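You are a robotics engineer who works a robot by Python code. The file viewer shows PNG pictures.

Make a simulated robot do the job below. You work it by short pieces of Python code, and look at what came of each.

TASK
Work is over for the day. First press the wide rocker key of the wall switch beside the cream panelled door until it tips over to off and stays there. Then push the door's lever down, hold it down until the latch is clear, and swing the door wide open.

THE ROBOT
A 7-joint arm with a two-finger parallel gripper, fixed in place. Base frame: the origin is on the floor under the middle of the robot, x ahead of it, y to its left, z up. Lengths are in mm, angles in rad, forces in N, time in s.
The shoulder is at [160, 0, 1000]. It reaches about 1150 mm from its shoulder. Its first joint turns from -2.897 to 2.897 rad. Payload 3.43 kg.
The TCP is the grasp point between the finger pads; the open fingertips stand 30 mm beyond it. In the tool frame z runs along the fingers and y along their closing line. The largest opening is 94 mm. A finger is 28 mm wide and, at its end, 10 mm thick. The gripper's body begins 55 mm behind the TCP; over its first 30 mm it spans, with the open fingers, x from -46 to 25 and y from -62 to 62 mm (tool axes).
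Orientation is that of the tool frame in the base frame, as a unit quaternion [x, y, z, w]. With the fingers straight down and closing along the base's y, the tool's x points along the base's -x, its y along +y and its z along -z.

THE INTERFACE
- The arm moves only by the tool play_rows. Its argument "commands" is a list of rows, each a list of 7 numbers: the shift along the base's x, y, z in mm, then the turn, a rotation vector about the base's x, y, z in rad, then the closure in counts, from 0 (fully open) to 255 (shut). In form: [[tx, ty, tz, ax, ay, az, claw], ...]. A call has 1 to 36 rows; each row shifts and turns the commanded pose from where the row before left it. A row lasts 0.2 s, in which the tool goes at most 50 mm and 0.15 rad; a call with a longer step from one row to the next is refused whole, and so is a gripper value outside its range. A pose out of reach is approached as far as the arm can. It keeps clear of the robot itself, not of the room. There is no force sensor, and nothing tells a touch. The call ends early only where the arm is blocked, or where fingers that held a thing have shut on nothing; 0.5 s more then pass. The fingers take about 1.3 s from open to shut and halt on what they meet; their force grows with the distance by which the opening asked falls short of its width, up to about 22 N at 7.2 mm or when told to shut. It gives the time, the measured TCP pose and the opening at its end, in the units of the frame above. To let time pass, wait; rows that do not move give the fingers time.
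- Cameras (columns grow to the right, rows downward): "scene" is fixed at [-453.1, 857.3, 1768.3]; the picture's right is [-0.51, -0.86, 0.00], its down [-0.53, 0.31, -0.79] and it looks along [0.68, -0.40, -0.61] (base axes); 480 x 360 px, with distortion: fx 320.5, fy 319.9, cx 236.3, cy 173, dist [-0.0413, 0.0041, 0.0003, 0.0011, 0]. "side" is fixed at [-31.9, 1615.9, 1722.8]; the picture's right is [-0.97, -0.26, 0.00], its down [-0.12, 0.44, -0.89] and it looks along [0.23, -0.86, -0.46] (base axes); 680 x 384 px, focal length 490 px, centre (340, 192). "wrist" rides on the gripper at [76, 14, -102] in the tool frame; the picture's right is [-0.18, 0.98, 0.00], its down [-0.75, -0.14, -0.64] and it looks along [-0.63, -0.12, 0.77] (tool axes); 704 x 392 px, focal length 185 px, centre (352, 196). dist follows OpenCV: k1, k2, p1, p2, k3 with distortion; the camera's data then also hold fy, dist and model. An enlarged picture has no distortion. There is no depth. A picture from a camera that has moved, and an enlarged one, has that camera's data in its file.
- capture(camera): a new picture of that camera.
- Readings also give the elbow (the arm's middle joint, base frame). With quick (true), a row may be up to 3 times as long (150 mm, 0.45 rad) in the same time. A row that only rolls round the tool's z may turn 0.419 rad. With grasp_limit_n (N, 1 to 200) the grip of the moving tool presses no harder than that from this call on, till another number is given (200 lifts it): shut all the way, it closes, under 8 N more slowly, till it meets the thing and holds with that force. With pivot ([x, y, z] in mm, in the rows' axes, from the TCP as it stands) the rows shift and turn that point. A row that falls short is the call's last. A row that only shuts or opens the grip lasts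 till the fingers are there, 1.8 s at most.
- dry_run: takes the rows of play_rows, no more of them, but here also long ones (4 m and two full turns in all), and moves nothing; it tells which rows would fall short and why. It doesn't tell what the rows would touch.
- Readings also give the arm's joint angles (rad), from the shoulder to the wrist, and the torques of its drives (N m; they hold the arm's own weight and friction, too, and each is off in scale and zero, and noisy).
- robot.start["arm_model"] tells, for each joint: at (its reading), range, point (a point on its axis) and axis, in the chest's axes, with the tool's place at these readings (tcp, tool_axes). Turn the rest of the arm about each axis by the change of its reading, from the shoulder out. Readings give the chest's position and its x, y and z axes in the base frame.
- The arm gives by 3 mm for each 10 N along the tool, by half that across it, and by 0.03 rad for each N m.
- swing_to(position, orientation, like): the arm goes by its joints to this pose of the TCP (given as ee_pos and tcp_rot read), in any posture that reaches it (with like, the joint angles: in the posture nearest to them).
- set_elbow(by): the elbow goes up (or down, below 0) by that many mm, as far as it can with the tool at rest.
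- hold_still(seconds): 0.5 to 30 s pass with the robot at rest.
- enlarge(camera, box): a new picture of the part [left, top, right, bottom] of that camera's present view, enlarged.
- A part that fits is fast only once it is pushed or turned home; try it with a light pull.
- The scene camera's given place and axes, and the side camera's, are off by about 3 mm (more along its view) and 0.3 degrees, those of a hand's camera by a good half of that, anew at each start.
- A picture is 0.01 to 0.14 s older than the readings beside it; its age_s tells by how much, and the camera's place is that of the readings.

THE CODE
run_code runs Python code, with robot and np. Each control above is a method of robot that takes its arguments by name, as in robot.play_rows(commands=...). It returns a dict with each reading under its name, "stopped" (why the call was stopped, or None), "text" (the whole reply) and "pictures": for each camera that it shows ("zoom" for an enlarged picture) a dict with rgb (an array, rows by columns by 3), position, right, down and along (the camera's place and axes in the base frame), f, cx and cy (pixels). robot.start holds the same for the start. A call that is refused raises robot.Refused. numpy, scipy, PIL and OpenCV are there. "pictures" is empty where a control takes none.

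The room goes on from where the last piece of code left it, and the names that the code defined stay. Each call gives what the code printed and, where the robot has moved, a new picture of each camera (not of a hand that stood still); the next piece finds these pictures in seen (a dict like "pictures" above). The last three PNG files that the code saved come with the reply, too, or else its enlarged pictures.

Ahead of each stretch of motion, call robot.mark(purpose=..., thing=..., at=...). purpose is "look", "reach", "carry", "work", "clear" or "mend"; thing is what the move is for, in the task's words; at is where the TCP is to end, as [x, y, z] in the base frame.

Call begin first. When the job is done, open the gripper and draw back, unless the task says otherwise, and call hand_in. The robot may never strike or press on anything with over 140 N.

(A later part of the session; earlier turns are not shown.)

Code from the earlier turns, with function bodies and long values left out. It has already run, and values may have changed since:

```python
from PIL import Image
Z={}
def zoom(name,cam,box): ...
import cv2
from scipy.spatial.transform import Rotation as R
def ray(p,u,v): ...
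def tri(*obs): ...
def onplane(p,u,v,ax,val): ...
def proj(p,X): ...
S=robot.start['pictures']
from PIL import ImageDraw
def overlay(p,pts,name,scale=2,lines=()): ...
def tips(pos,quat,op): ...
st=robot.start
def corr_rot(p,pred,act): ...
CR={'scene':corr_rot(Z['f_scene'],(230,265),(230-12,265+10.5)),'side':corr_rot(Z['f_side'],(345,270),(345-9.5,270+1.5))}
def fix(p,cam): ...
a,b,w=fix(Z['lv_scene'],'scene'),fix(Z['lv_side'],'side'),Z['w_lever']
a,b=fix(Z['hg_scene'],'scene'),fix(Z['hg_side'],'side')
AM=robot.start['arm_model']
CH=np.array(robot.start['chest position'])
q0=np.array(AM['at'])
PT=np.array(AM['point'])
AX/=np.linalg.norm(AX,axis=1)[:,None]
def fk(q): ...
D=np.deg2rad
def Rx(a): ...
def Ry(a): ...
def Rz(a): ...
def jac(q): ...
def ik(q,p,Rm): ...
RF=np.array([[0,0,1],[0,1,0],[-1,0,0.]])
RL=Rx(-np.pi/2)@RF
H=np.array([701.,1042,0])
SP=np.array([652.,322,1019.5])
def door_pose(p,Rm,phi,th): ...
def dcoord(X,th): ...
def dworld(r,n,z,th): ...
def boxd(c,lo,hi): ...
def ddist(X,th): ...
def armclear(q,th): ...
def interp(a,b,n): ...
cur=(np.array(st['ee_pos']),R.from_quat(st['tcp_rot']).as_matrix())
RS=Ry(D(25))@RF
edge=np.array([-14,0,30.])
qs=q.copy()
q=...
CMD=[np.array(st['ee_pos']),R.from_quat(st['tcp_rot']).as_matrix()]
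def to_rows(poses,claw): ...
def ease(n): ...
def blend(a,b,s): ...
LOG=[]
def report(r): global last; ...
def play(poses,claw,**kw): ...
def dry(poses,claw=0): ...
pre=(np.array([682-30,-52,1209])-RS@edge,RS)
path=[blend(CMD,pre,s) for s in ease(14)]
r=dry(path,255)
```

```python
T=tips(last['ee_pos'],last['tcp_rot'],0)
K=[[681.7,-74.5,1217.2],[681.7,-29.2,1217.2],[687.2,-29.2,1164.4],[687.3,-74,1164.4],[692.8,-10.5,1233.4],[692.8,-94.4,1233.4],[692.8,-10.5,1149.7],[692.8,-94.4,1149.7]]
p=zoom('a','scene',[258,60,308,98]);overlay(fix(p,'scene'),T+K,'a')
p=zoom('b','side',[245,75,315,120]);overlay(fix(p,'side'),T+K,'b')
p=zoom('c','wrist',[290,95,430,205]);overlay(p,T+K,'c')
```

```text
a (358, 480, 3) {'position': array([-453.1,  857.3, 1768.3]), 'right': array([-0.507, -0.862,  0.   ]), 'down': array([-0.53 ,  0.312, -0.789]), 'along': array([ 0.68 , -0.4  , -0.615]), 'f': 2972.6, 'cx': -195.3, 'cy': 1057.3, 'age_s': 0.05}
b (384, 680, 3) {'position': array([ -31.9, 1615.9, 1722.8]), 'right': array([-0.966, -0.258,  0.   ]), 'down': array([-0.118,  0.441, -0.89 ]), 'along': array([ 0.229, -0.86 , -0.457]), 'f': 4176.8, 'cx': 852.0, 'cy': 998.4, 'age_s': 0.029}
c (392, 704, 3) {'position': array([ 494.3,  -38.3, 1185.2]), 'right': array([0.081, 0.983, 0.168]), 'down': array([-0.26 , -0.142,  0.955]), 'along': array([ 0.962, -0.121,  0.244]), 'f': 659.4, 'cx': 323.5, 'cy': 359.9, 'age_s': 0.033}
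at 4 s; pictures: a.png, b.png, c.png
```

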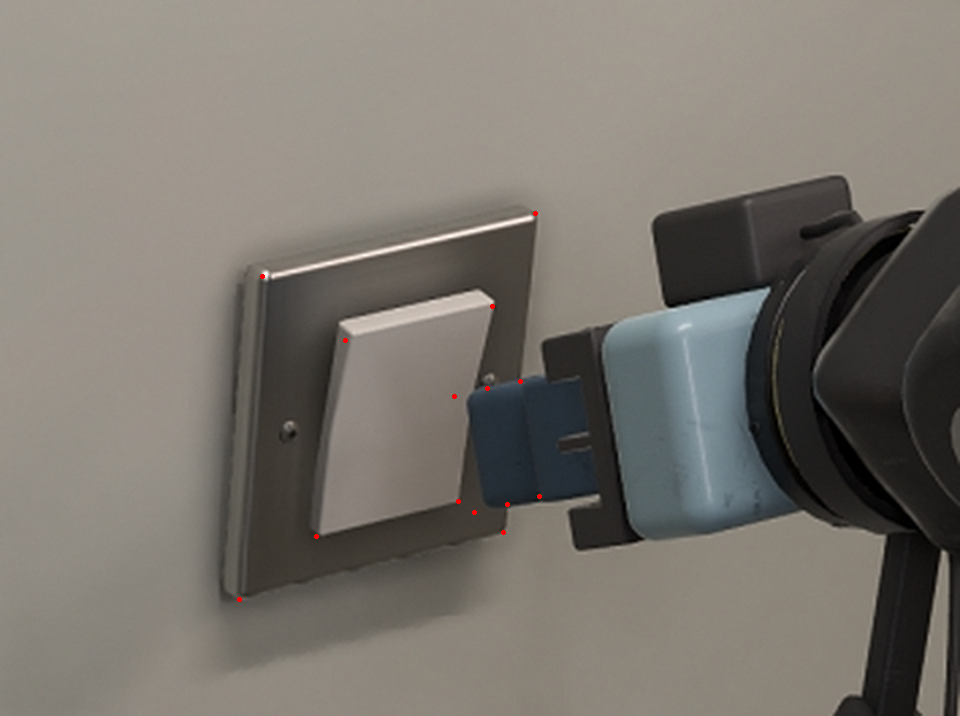

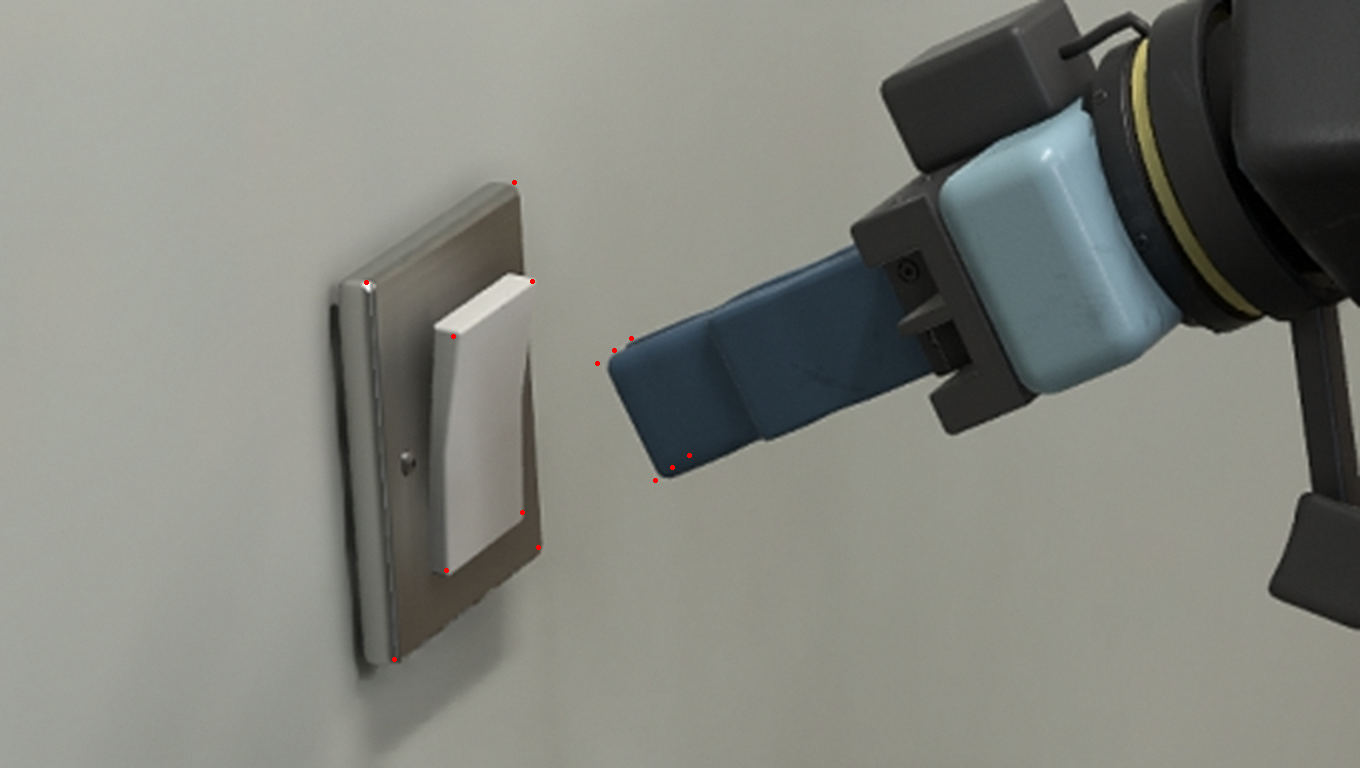

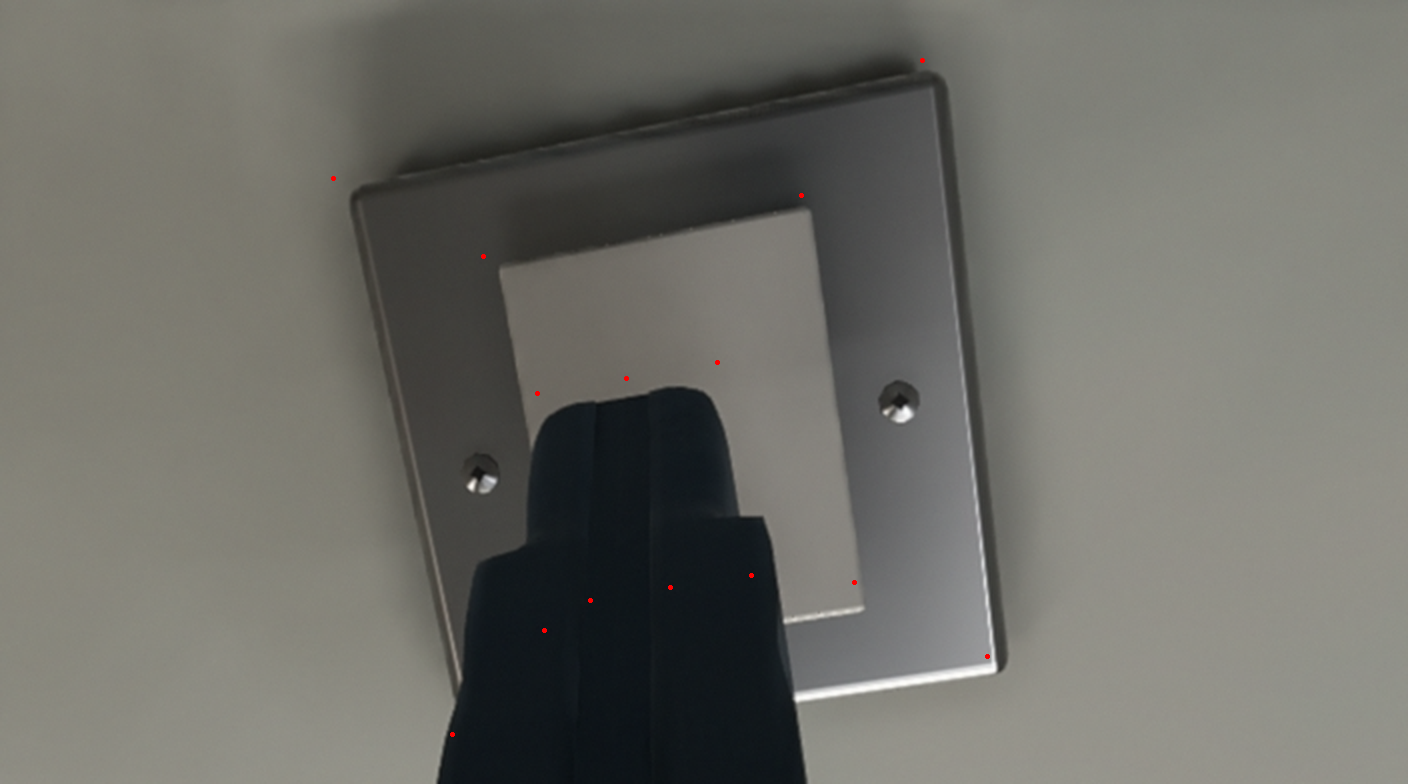

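```python
p0=CMD[0].copy()
path=[(p0+np.array([d,0.6*min(1,d/20),0]),RS) for d in np.cumsum([9,10,7,4,3,2,1.5])]
robot.mark(purpose='work',thing='wide rocker key of the wall switch',at=[float(v) for v in path[-1][0]])
play(path,255)
p=zoom('a','scene',[258,60,308,98]);overlay(fix(p,'scene'),K,'a')
p=zoom('b','side',[245,75,315,120]);overlay(fix(p,'side'),K,'b')
```

```text
stopped None t 5.5 pos [650.6, -51.7, 1210.4] open 0.0
 err [-4.794 -0.3    1.41 ] [ 0.003  0.003 -0.001]
 q [-0.075, -0.274, -0.197, 2.382, -0.709, -0.124, 0.609] elbow [66.8, -15.4, 1494.0]
 tau [0.7, -2.11, -0.28, -16.19, 0.37, -1.71, 0.0]
a (358, 480, 3) {'position': array([-453.1,  857.3, 1768.3]), 'right': array([-0.507, -0.862,  0.   ]), 'down': array([-0.53 ,  0.312, -0.789]), 'along': array([ 0.68 , -0.4  , -0.615]), 'f': 2972.6, 'cx': -195.3, 'cy': 1057.3, 'age_s': 0.033}
b (384, 680, 3) {'position': array([ -31.9, 1615.9, 1722.8]), 'right': array([-0.966, -0.258,  0.   ]), 'down': array([-0.118,  0.441, -0.89 ]), 'along': array([ 0.229, -0.86 , -0.457]), 'f': 4176.8, 'cx': 852.0, 'cy': 998.4, 'age_s': 0.044}
at 6 s; pictures: scene, wrist, side, a.png, b.png
```

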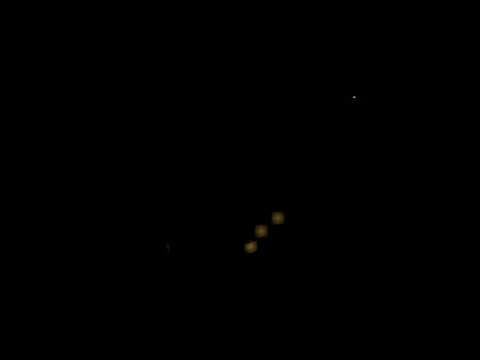

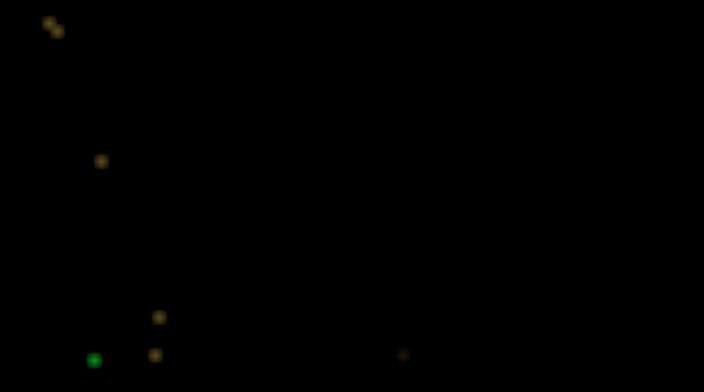

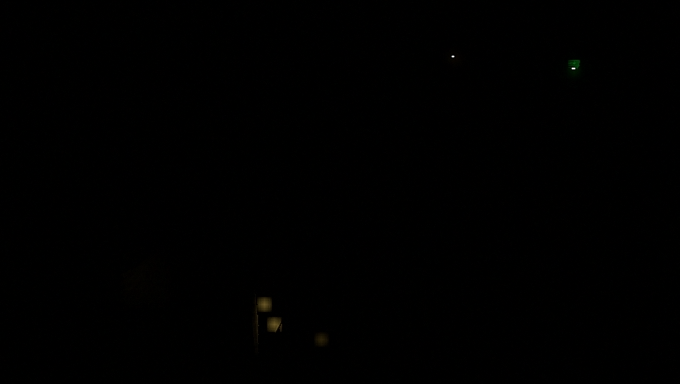

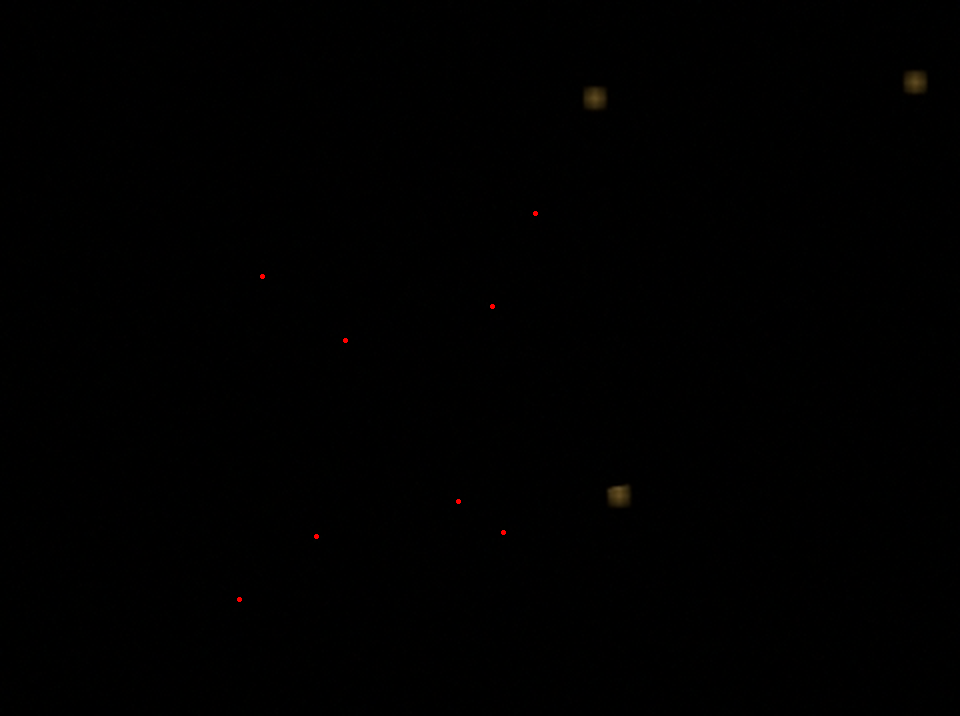

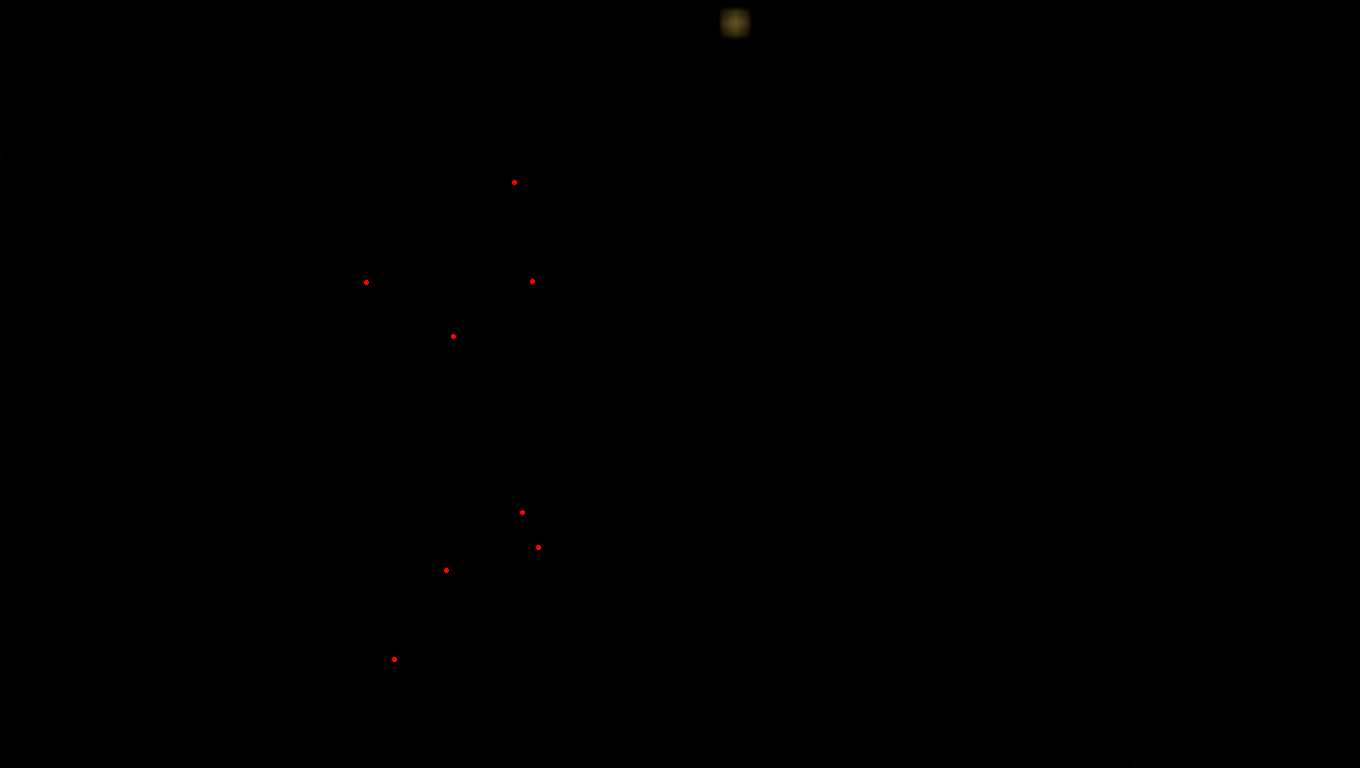

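```python
import time
for cam in('scene','side','wrist'):
    ims=[]
    for i in range(4):
        r=robot.capture(camera=cam);ims.append(r['pictures'][cam]['rgb'].astype(float))
    print(cam,[round(i.mean(),2) for i in ims],r.get('t'),np.abs(ims[0]-ims[1]).mean(),r['text'][:200])
    m=np.mean(ims,0);m=cv2.GaussianBlur(m,(0,0),1)
    Image.fromarray(np.clip(m/np.percentile(m,99)*220,0,255).astype('uint8')).save('d_'+cam+'.png')
```

```text
scene [np.float64(0.35), np.float64(0.36), np.float64(0.35), np.float64(0.36)] None 0.40012731481481484 taken
side [np.float64(0.38), np.float64(0.38), np.float64(0.38), np.float64(0.38)] None 0.4264514399509804 taken
wrist [np.float64(0.41), np.float64(0.41), np.float64(0.41), np.float64(0.42)] None 0.4074143862090291 taken
at 6 s; pictures: d_scene.png, d_side.png, d_wrist.png
```

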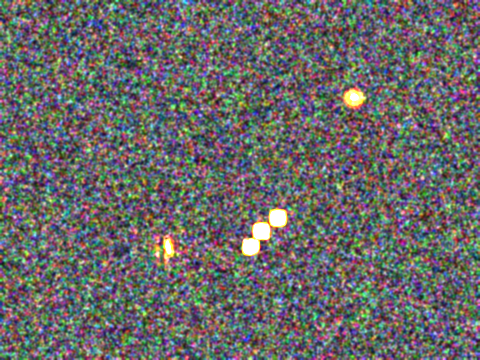

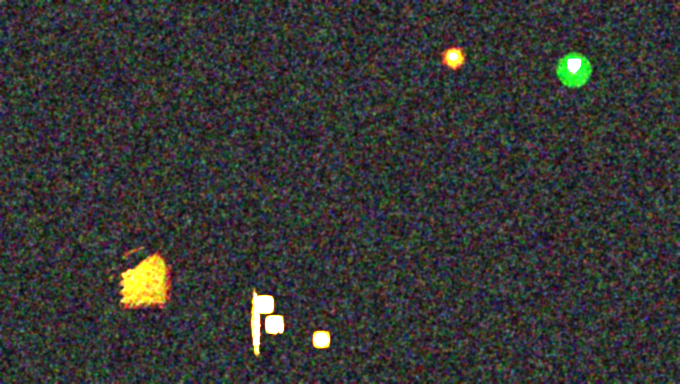

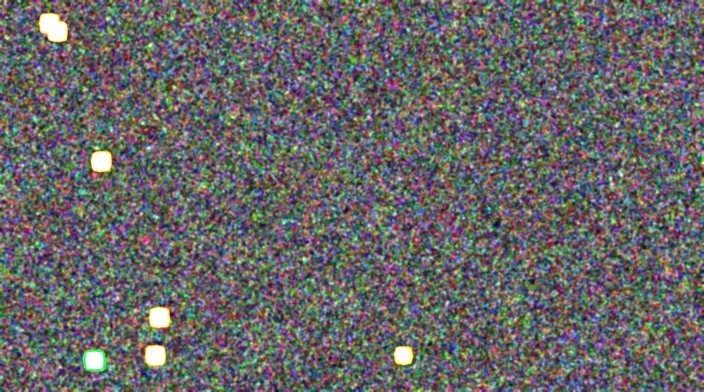

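```python
def crop(p,box,scale,name,grid=20,pts=()):
    im=Image.fromarray(p['rgb']).crop(box);im=im.resize((im.width*scale,im.height*scale),Image.BICUBIC);d=ImageDraw.Draw(im)
    for u in range((box[0]//grid+1)*grid,box[2],grid):
        d.line([((u-box[0])*scale,0),((u-box[0])*scale,8)],fill=(255,255,0));d.text(((u-box[0])*scale+2,8),str(u),fill=(255,255,0))
    for v in range((box[1]//grid+1)*grid,box[3],grid):
        d.line([(0,(v-box[1])*scale),(8,(v-box[1])*scale)],fill=(255,255,0));d.text((10,(v-box[1])*scale-5),str(v),fill=(255,255,0))
    for X in pts:
        u,v=(proj(p,X)-np.array(box[:2]))*scale;d.ellipse([u-2,v-2,u+2,v+2],fill=(255,0,0))
    im.save(name+'.png')
crop(Z['lv_scene'],(100,60,380,300),4,'c1')
crop(Z['lv_side'],(250,40,450,370),3,'c2')
crop(Z['w_lever'],(160,110,440,350),4,'c3')
```

```text
at 6 s; pictures: c1.png, c2.png, c3.png
```

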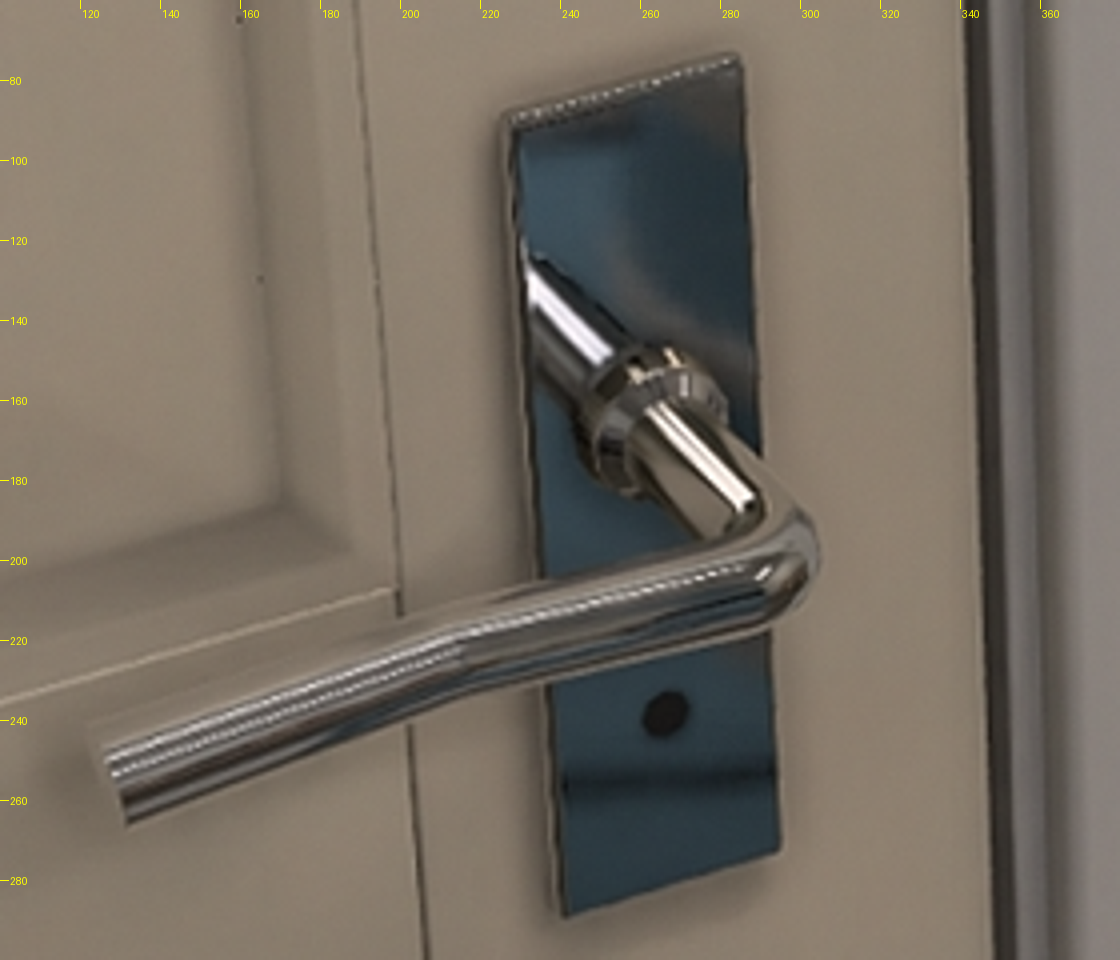

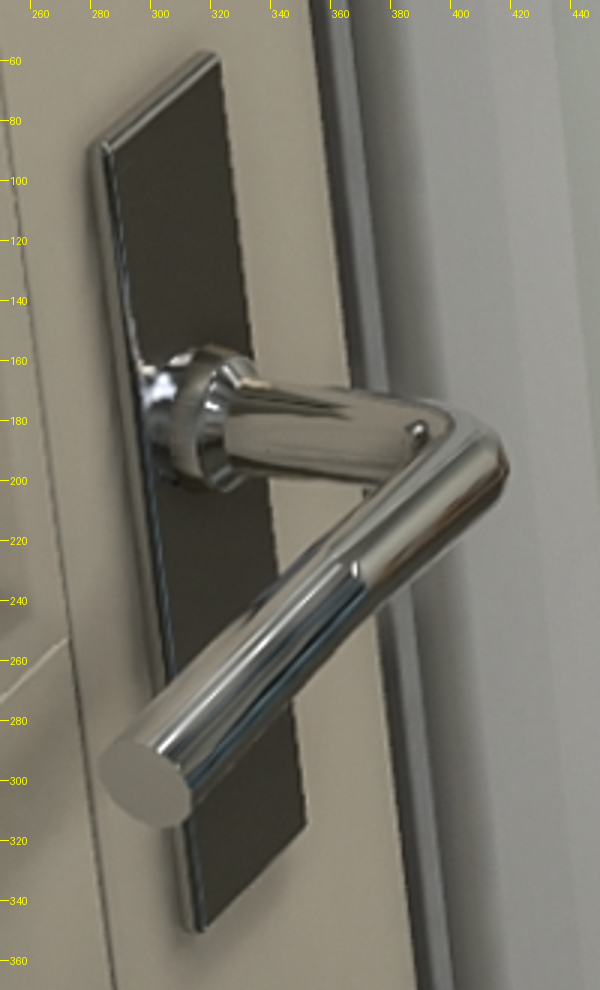

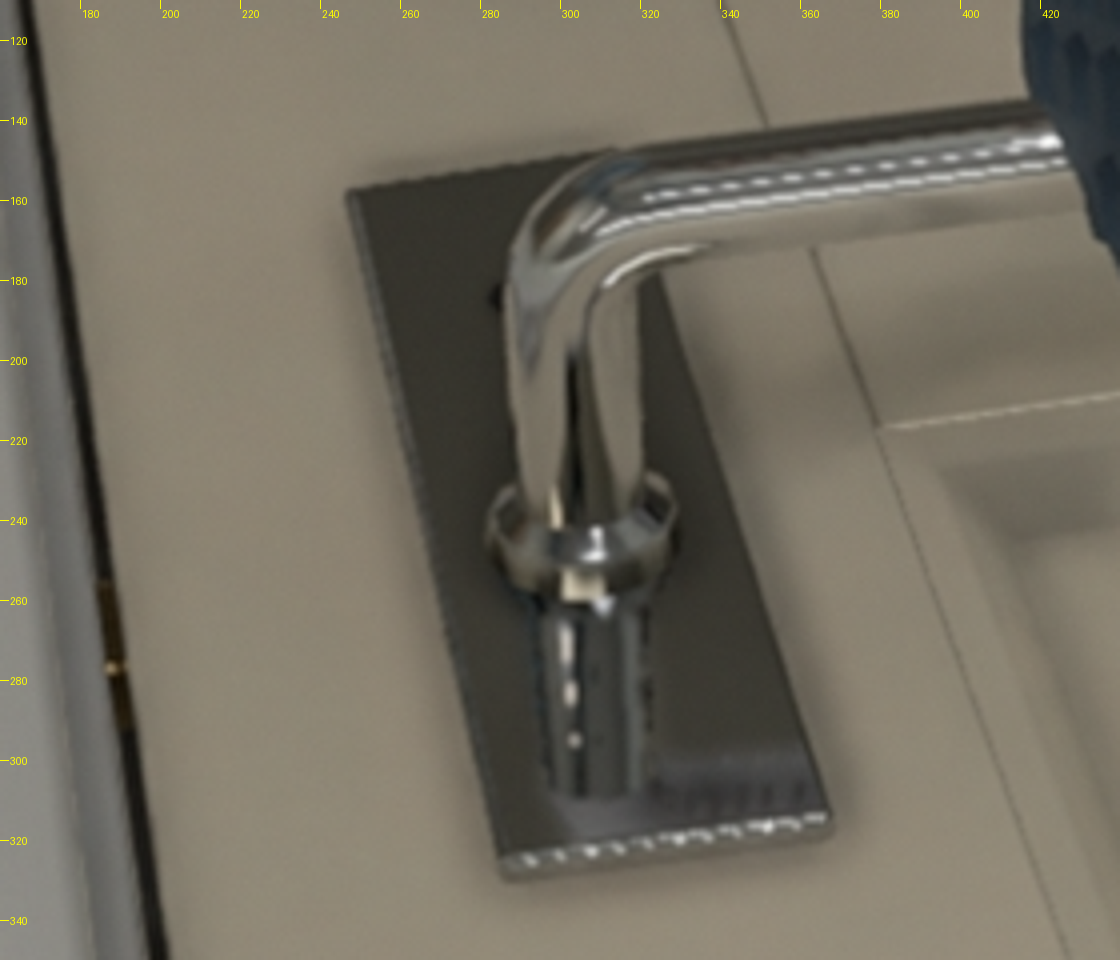

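```python
crop(S['wrist'],(450,60,704,190),5,'c1',10)
crop(S['scene'],(0,150,250,340),5,'c2',10)
crop(Z['hg_scene'],(70,40,350,260),4,'c3',20)
```

```text
at 6 s; pictures: c1.png, c2.png, c3.png
```

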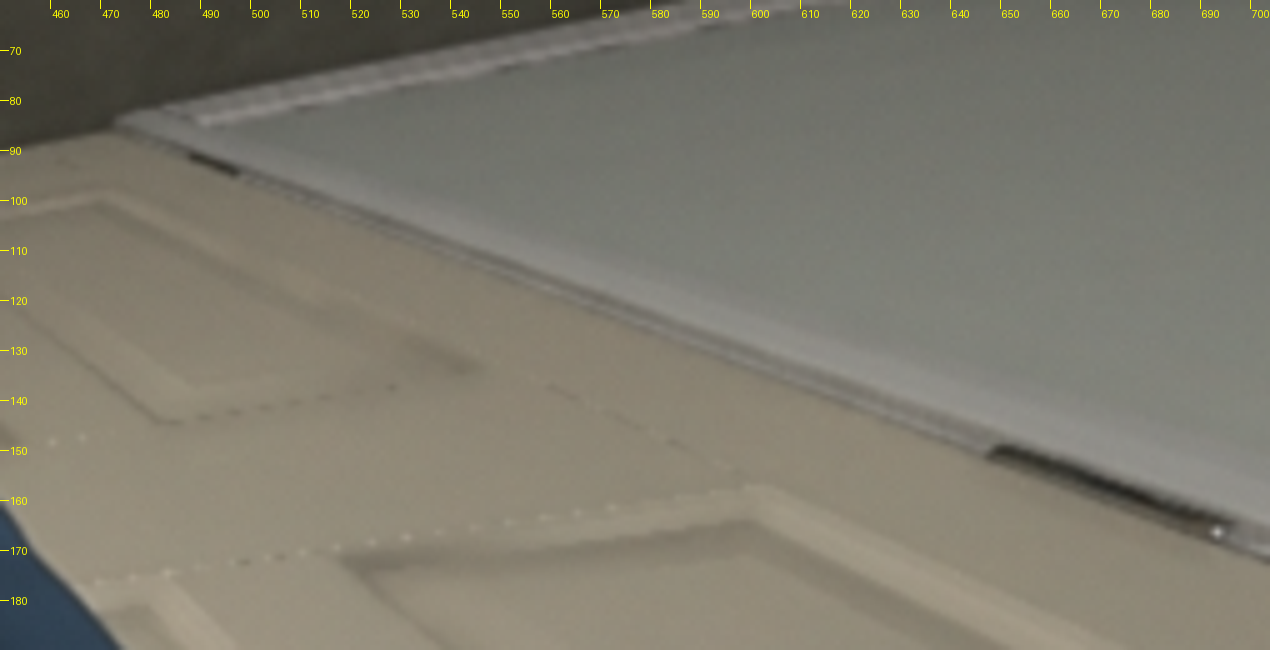

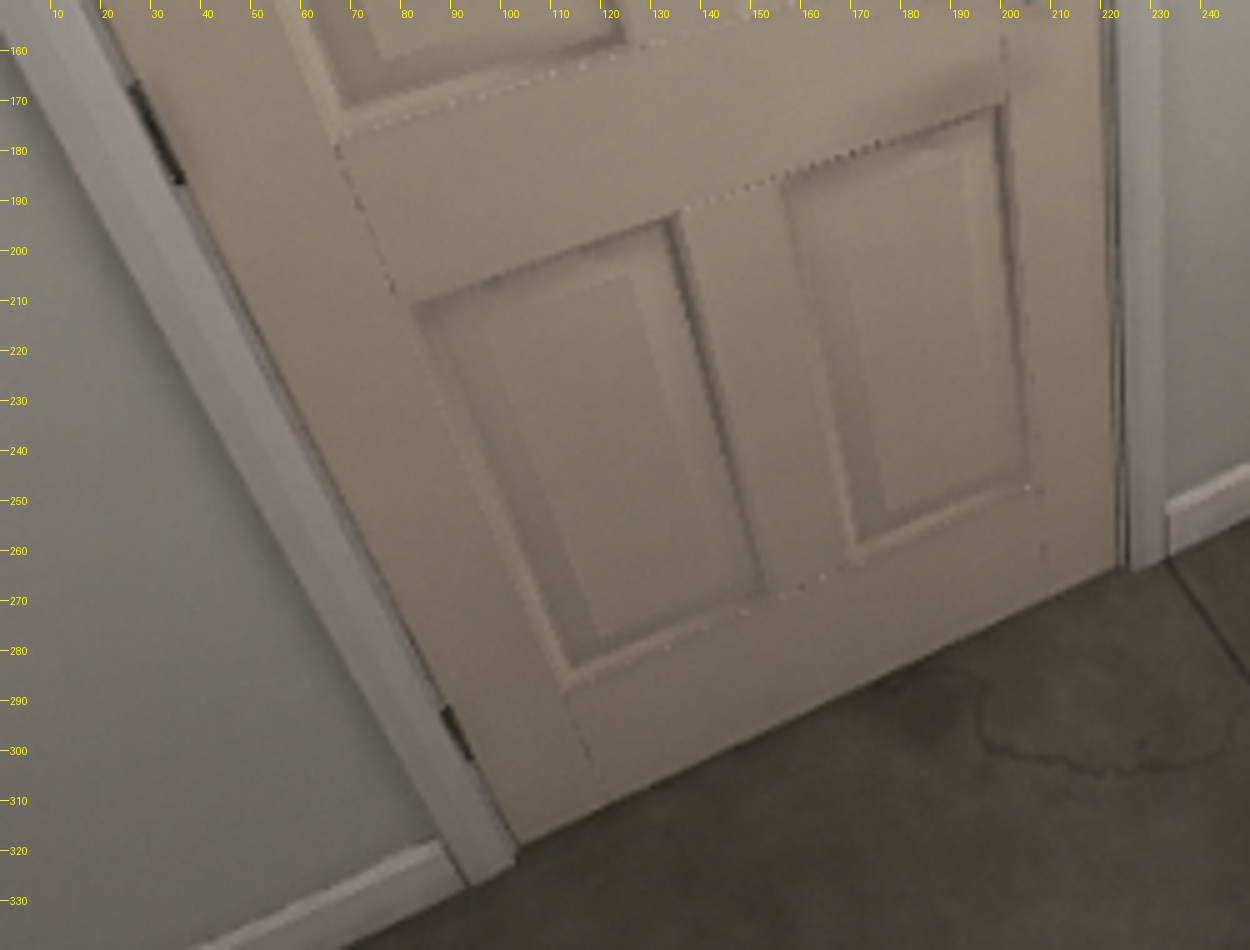

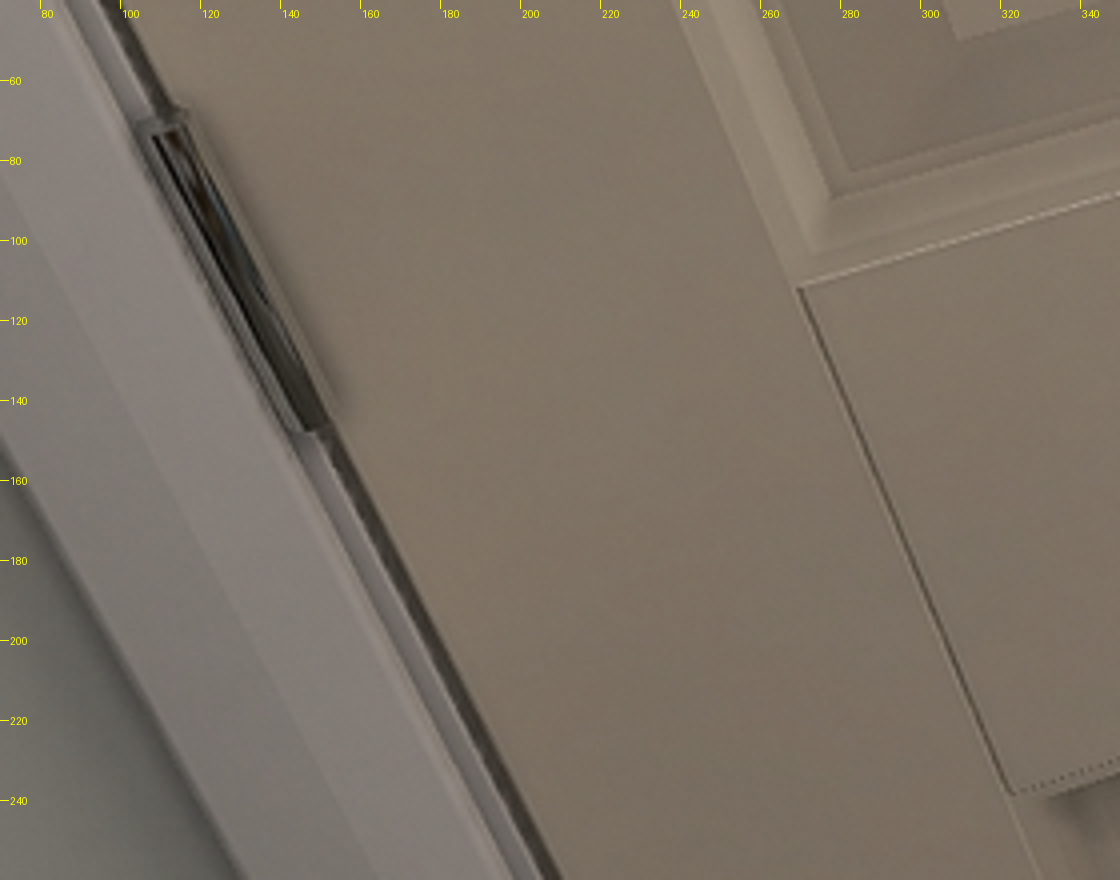

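```python
from scipy.optimize import least_squares
A1=dict(Z['a']);B1=dict(Z['b']);C1=Z['c']
ls,ld,lw=Z['lv_scene'],Z['lv_side'],Z['w_lever'];hs,hd=Z['hg_scene'],Z['hg_side']
def s_(u,v):return('scene',ls,100+u/4,60+v/4,1.2)
def d_(u,v):return('side',ld,250+u/3,40+v/3,1.2)
def w_(u,v):return('wrist',lw,160+u/4,110+v/4,1.2)
OBS={
'lpTL':[s_(512,122),d_(108,150),w_(830,816)],
'lpTR':[s_(741,60),d_(219,58),w_(500,862)],
'lpBL':[s_(563,917),d_(202,932)],
'lpBR':[s_(781,850),d_(307,826),w_(347,191)],
'railR':[s_(397,590),d_(68,638),w_(881,428)],
'end':[s_(108,778),d_(145,783)],
'kink':[s_(458,648),d_(350,578)],
'neck':[s_(672,441),d_(245,424),w_(581,497)],
'hT':[('scene',hs,111,70.5,1),('side',hd,153,143,1),('wrist',S['wrist'],694.5,166.3,1)],
'hB':[('scene',hs,147.5,144,1.5),('side',hd,190,253,1.5),('wrist',S['wrist'],649,150.2,1)],
'railL':[('scene',hs,269.5,112,.7),('side',hd,297,152,1),('wrist',S['wrist'],602,156.5,1)],
'railL2':[('scene',hs,323,238.7,.7),('side',hd,349,334,1.2)],
'kTL':[('scene',A1,346/2,337/2,1),('side',B1,455/2,334/2,1),('wrist',C1,863/2,606/2,1)],
'kTR':[('scene',A1,494/2,304/2,1),('side',B1,533/2,280/2,1)],
'kBL':[('scene',A1,320/2,535/2,1),('side',B1,446/2,575/2,1),('wrist',C1,810/2,208/2,1)],
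'kBR':[('scene',A1,459/2,501/2,1),('side',B1,523/2,515/2,1),('wrist',C1,500/2,268/2,1)],
'scr':[('scene',A1,289/2,432/2,1.5),('side',B1,408/2,463/2,1.5),('wrist',C1,899/2,401/2,1)],
'h2T':[('scene',S['scene'],89.2,291.5,.7),('wrist',S['wrist'],497.5,94.6,.7)],
}
R0=R.from_quat(st['tcp_rot']).as_matrix();P0=np.array(st['ee_pos'])
R1=R.from_quat(LOG[0]['tcp_rot']).as_matrix();P1=np.array(LOG[0]['ee_pos'])
KN=[(P0+R0@[0,-47,29.5],('scene',Z['f_scene'],623/2,512/2,2.5)),(P0+R0@[0,-47,29.5],('side',Z['f_side'],732/2,496/2,2)),
    (P0+R0@[0,56,29],('scene',Z['f_scene'],218/2,605/2,2.5)),(P0+R0@[0,56,29],('side',Z['f_side'],602/2,608/2,2)),
    (P1+R1@[0,8,29],('side',B1,634/2,421/2,4)),(P1+R1@[0,0,29],('scene',A1,495/2,448/2,8))]
CI={'scene':0,'side':1,'wrist':2}
def adj(p,cam,x):
    c=x[CI[cam]*6:CI[cam]*6+6];M=np.array([p['right'],p['down'],p['along']]).T
    M2=M@R.from_rotvec(c[3:]).as_matrix();q=dict(p);q['position']=p['position']+M@c[:3]
    q['right'],q['down'],q['along']=M2.T;return q
names=list(OBS);X0=np.array([tri(*[(o[1],o[2],o[3]) for o in OBS[n]])[0] for n in names])
def res(x):
    out=list(x[:18]/np.array([2.5,2.5,5,.004,.004,.004]*2+[1.5,1.5,3,.0025,.0025,.0025]));X=dict(zip(names,x[18:].reshape(-1,3)))
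    for n in names:
        for cam,p,u,v,s in OBS[n]:out+=list((proj(adj(p,cam,x),X[n])-[u,v])/s)
    for P,(cam,p,u,v,s) in KN:out+=list((proj(adj(p,cam,x),P)-[u,v])/s)
    out+=[(X['railL'][2]-X['railR'][2])/.5]
    for a,b in(('hT','hB'),('hT','h2T'),('railL','railL2'),('lpTL','lpBL'),('lpTR','lpBR')):out+=list((X[a]-X[b])[:2]/.5)
    return np.array(out)
sol=least_squares(res,np.r_[np.zeros(18),X0.ravel()],x_scale='jac',loss='soft_l1');XB=sol.x
print(XB[:18].reshape(3,6),np.sqrt(np.mean(sol.fun**2)))
sd=np.sqrt(np.diag(np.linalg.inv(sol.jac.T@sol.jac)))[18:].reshape(-1,3)
PTS=dict(zip(names,XB[18:].reshape(-1,3)))
for n,s in zip(names,sd):print(n,PTS[n].round(1),s.round(1))
xf=PTS['railR'][0]
print('edge',onplane(adj(ls,'scene',XB),100+978/4,60+480/4,0,xf),onplane(adj(lw,'wrist',XB),160+100/4,110+480/4,0,xf))
```

```text
[[ 1.21  -1.15  -4.087  0.002  0.004 -0.003]
 [-0.074 -0.308  0.747  0.001  0.003  0.   ]
 [-0.54  -0.741 -1.481  0.     0.001  0.002]] 0.4221750889842226
lpTL [ 698.8  342.6 1078.5] [1.3 1.4 1.2]
lpTR [ 698.9  302.6 1078.2] [1.3 1.4 1.3]
lpBL [698.9 342.7 930.5] [1.4 1.4 1.6]
lpBR [698.9 302.5 930.3] [1.3 1.5 1.6]
railR [703.9 365.9 998.4] [1.4 1.5 1.5]
end [ 651.5  437.3 1015.3] [1.6 1.7 1.5]
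kink [ 641.4  382.8 1026.5] [1.5 1.7 1.5]
neck [ 690.8  322.4 1019.6] [1.4 1.5 1.4]
hT [ 699.1 1042.2 1094.8] [2.2 2.4 1.8]
hB [ 699.1 1042.3 1004.6] [2.2 2.4 2.1]
railL [705.  935.5 998.4] [2.1 2.2 1.6]
railL2 [705.1 935.4 819.9] [2.2 2.2 2.3]
kTL [ 680.5  -28.4 1219.3] [1.  1.2 0.8]
kTR [ 680.   -72.3 1219.1] [1.3 1.8 1. ]
kBL [ 686.3  -28.3 1165. ] [1.  1.2 0.9]
kBR [ 685.9  -72.  1165.2] [1.1 1.3 0.9]
scr [ 689.7  -19.2 1192.6] [1.  1.2 0.8]
h2T [ 699.1 1042.2  298.9] [2.2 2.5 6.1]
edge [703.87  260.654 987.002] [703.87  260.519 984.515]
at 6 s; pictures: none, as the robot has not moved
```

```python
from scipy.interpolate import CubicSpline,BSpline
H=np.array([698.5,1042.2,0]);SP=np.array([648.,322.5,1019.5]);BAR=np.array([648.5,405,1018.2])
def ddist(X,th):return boxd(dcoord(X,th),[0,-52,0],[783,-5,2050])
print('head',tri((S['scene'],356,110),(S['side'],462,66)))
def bez(C,s):
    C=[np.array(c,float) for c in C]
    while len(C)>1:C=[a+(b-a)*s for a,b in zip(C,C[1:])]
    return C[0]
def sm(s,a=0,b=1):
    s=np.clip((s-a)/(b-a),0,1);return s*s*(3-2*s)
def handpts(op):
    P=[[sx*14,sy*(op/2+10),30] for sx in(-1,1) for sy in(-1,1)]+[[sx*15,sy*(op/2+16),z] for sx in(-1,1) for sy in(-1,1) for z in(3,-25,-55)]
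    P+=[[x,y,z] for x in(-46,25) for y in(-62,62) for z in(-55,-85,-120)]+[[x,y,z] for x in(60,105) for y in(-10,38) for z in(-88,-135)]
    return np.array(P,float)
def reach_path(psi,n=20):
    RGp=Ry(D(25))@Rz(D(psi))@RL;G=BAR+RGp[:,2]*2
    C=[CMD[0],CMD[0]+[-90,0,10],[610,40,1230],[590,280,1200],G-RGp[:,2]*110,G-RGp[:,2]*105,G-RGp[:,2]*55]
    return [(bez(C,s),Ry(D(25))@Rz(D(psi)*sm(s,.35,.95))@Rx(-np.pi/2*np.clip((s-.08)/.86,0,1))@RF) for s in (0.45*ease(n)+0.55*np.linspace(0,1,n+1)[1:])],G,RGp
for psi in(20,):
    path,G,RGp=reach_path(psi)
    q=np.array(last['joint angles'])
    prev=tuple(CMD)
    for ps in path:
        for pp in interp(prev,ps,3):q=ik(q,*pp)
        prev=ps
        print(ps[0].round(),q,fk(q)[2][3].round(),'maxx',(ps[0]+handpts(55)@ps[1].T)[:,0].max().round())
    full=list(path)
    for phi,th in[(0,0),(20,0),(40,0),(40,5),(0,10),(0,20),(0,30),(0,40),(0,45),(0,50),(0,55)]:
        ps=door_pose(G,RGp,D(phi),D(th));full.append(ps)
        for pp in interp(prev,ps,4):q=ik(q,*pp)
        prev=ps;print('  ',phi,th,q,fk(q)[2][3].round(),armclear(q,D(th)))
    dry(path);dry(full)
```

```text
head (array([  -7.81 ,  269.042, 1426.029]), [1.1, 1.1])
[ 641.  -50. 1211.] [-0.062 -0.296 -0.186  2.403 -0.704 -0.126  0.602] [  55.  -14. 1488.] maxx 674.0
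[ 627.  -45. 1213.] [-0.057 -0.331 -0.168  2.423 -0.698 -0.108  0.602] [  38.  -14. 1484.] maxx 660.0
[ 616.  -34. 1215.] [-0.017 -0.359 -0.109  2.441 -0.699 -0.094  0.572] [  25.   -7. 1480.] maxx 650.0
[ 607.  -16. 1215.] [ 0.055 -0.382 -0.006  2.455 -0.698 -0.084  0.529] [  14.    8. 1477.] maxx 642.0
[ 601.   10. 1215.] [ 0.162 -0.402  0.143  2.466 -0.684 -0.08   0.487] [   7.   31. 1474.] maxx 638.0
[ 597.   43. 1211.] [ 0.294 -0.426  0.331  2.474 -0.659 -0.08   0.45 ] [   2.   63. 1469.] maxx 635.0
[ 593.   83. 1204.] [ 0.437 -0.461  0.541  2.477 -0.627 -0.081  0.422] [  -2.  100. 1461.] maxx 633.0
[ 590.  127. 1193.] [ 0.567 -0.507  0.747  2.472 -0.6   -0.081  0.405] [  -6.  140. 1449.] maxx 631.0
[ 587.  173. 1178.] [ 0.663 -0.555  0.922  2.464 -0.584 -0.09   0.393] [  -9.  175. 1436.] maxx 629.0
[ 583.  218. 1161.] [ 0.738 -0.601  1.071  2.454 -0.578 -0.116  0.379] [ -11.  206. 1421.] maxx 626.0
[ 579.  259. 1141.] [ 0.801 -0.649  1.196  2.445 -0.578 -0.16   0.36 ] [ -12.  236. 1405.] maxx 623.0
[ 576.  294. 1121.] [ 0.857 -0.701  1.296  2.438 -0.582 -0.222  0.336] [ -13.  264. 1387.] maxx 620.0
[ 573.  323. 1101.] [ 0.906 -0.756  1.373  2.434 -0.589 -0.296  0.304] [ -14.  290. 1367.] maxx 618.0
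[ 573.  344. 1084.] [ 0.949 -0.811  1.426  2.431 -0.596 -0.375  0.264] [ -14.  315. 1346.] maxx 617.0
[ 574.  359. 1071.] [ 0.987 -0.864  1.462  2.429 -0.603 -0.45   0.22 ] [ -12.  337. 1326.] maxx 620.0
[ 577.  369. 1060.] [ 1.021 -0.911  1.484  2.424 -0.61  -0.516  0.172] [  -8.  356. 1307.] maxx 623.0
[ 582.  376. 1052.] [ 1.051 -0.952  1.498  2.417 -0.619 -0.567  0.126] [  -4.  372. 1290.] maxx 628.0
[ 589.  380. 1047.] [ 1.079 -0.988  1.507  2.406 -0.63  -0.603  0.085] [   2.  386. 1275.] maxx 635.0
[ 596.  384. 1043.] [ 1.103 -1.001  1.522  2.393 -0.624 -0.614  0.079] [   9.  393. 1269.] maxx 642.0
[ 603.  387. 1039.] [ 1.125 -1.009  1.537  2.379 -0.617 -0.62   0.08 ] [  17.  399. 1265.] maxx 649.0
   0 0 [ 1.255 -1.059  1.622  2.285 -0.578 -0.646  0.091] [  65.  428. 1241.] [507. 168.  97.  98.]
   20 0 [ 1.248 -1.086  1.649  2.242 -0.799 -0.464  0.03 ] [  60.  433. 1228.] [508. 168.  97.  98.]
   40 0 [ 1.256 -1.077  1.718  2.209 -1.043 -0.254 -0.015] [  64.  433. 1229.] [507. 168.  97.  98.]
   40 5 [ 1.158 -0.904  1.834  2.248 -1.103  0.042  0.069] [  38.  382. 1298.] [452. 168.  97.  98.]
   0 10 [ 0.935 -1.095  1.569  2.353 -0.69  -0.287  0.39 ] [ -69.  382. 1227.] [408. 168.  97.  98.]
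   0 20 [ 0.704 -0.945  1.699  2.281 -0.651  0.257  0.489] [-123.  296. 1286.] [329. 168.  97.  98.]
   0 30 [ 0.635 -0.9    1.853  2.084 -0.478  0.724  0.489] [-136.  270. 1299.] [289. 168.  97.  98.]
   0 40 [ 0.681 -0.963  1.969  1.788 -0.313  1.123  0.48 ] [-140.  295. 1270.] [261. 163.  97.  98.]
   0 45 [ 0.735 -1.018  2.012  1.603 -0.244  1.318  0.479] [-136.  320. 1245.] [241. 140.  97.  98.]
   0 50 [ 0.81  -1.085  2.046  1.386 -0.182  1.519  0.482] [-123.  352. 1214.] [210. 110.  97.  98.]
   0 55 [ 0.91  -1.166  2.073  1.122 -0.126  1.739  0.49 ] [ -96.  391. 1176.] [163.  70.  97.  98.]
rows 20 max step 48.4 0.121 every row is in reach
rows 31 max step 111.3 0.703 every row is in reach
at 6 s; pictures: scene, wrist, side
```

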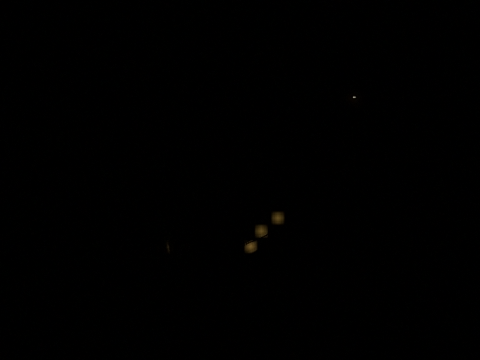

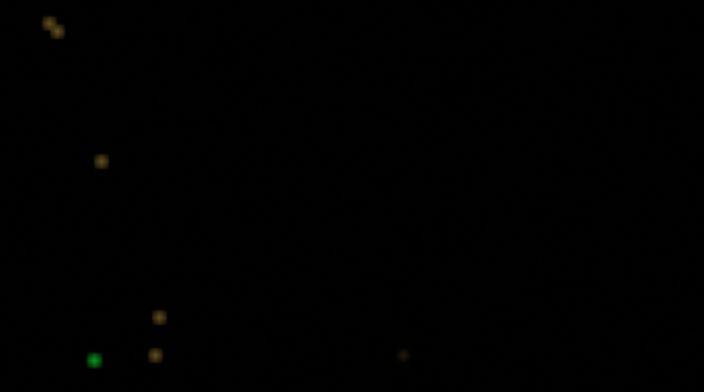

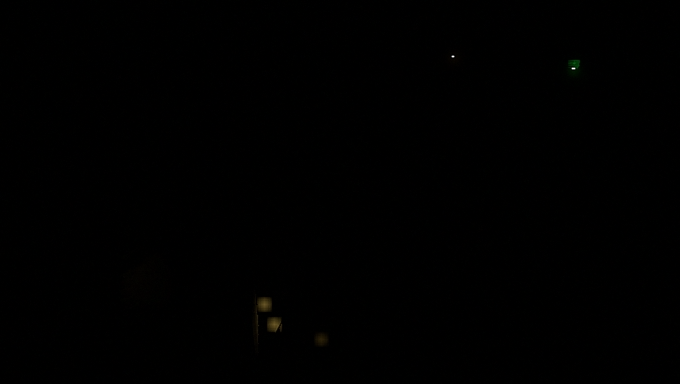

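```python
sa,sb=adj(S['scene'],'scene',XB),adj(S['side'],'side',XB)
for n,u,v in [('joint',(752,245),(968,140)),('blk_bot',(730,345),(947,243)),('ring1',(687,468),(927,395)),('ring2',(693,498),(941,426)),('ring3',(763,652),(1053,528)),('head',(712,220),(924,132)),('led',(708,195),(906,113))]:
    print(n,tri((sa,u[0]/2,u[1]/2),(sb,v[0]/2,v[1]/2)))
crop(S['scene'],(240,0,460,260),4,'c1',20)
crop(S['side'],(290,0,560,260),4,'c2',20)
```

```text
joint (array([ -68.198,  259.983, 1421.118]), [1.6, 1.6])
blk_bot (array([ -60.791,  232.112, 1265.743]), [1.4, 1.4])
ring1 (array([ -59.454,  238.341, 1026.274]), [0.5, 0.5])
ring2 (array([-84.739, 235.71 , 976.203]), [2.8, 2.8])
ring3 (array([-277.019,  233.752,  816.25 ]), [0.9, 0.9])
head (array([ -10.832,  265.139, 1428.936]), [1.1, 1.1])
led (array([  15.096,  250.216, 1448.308]), [0.1, 0.1])
at 6 s; pictures: c1.png, c2.png
```

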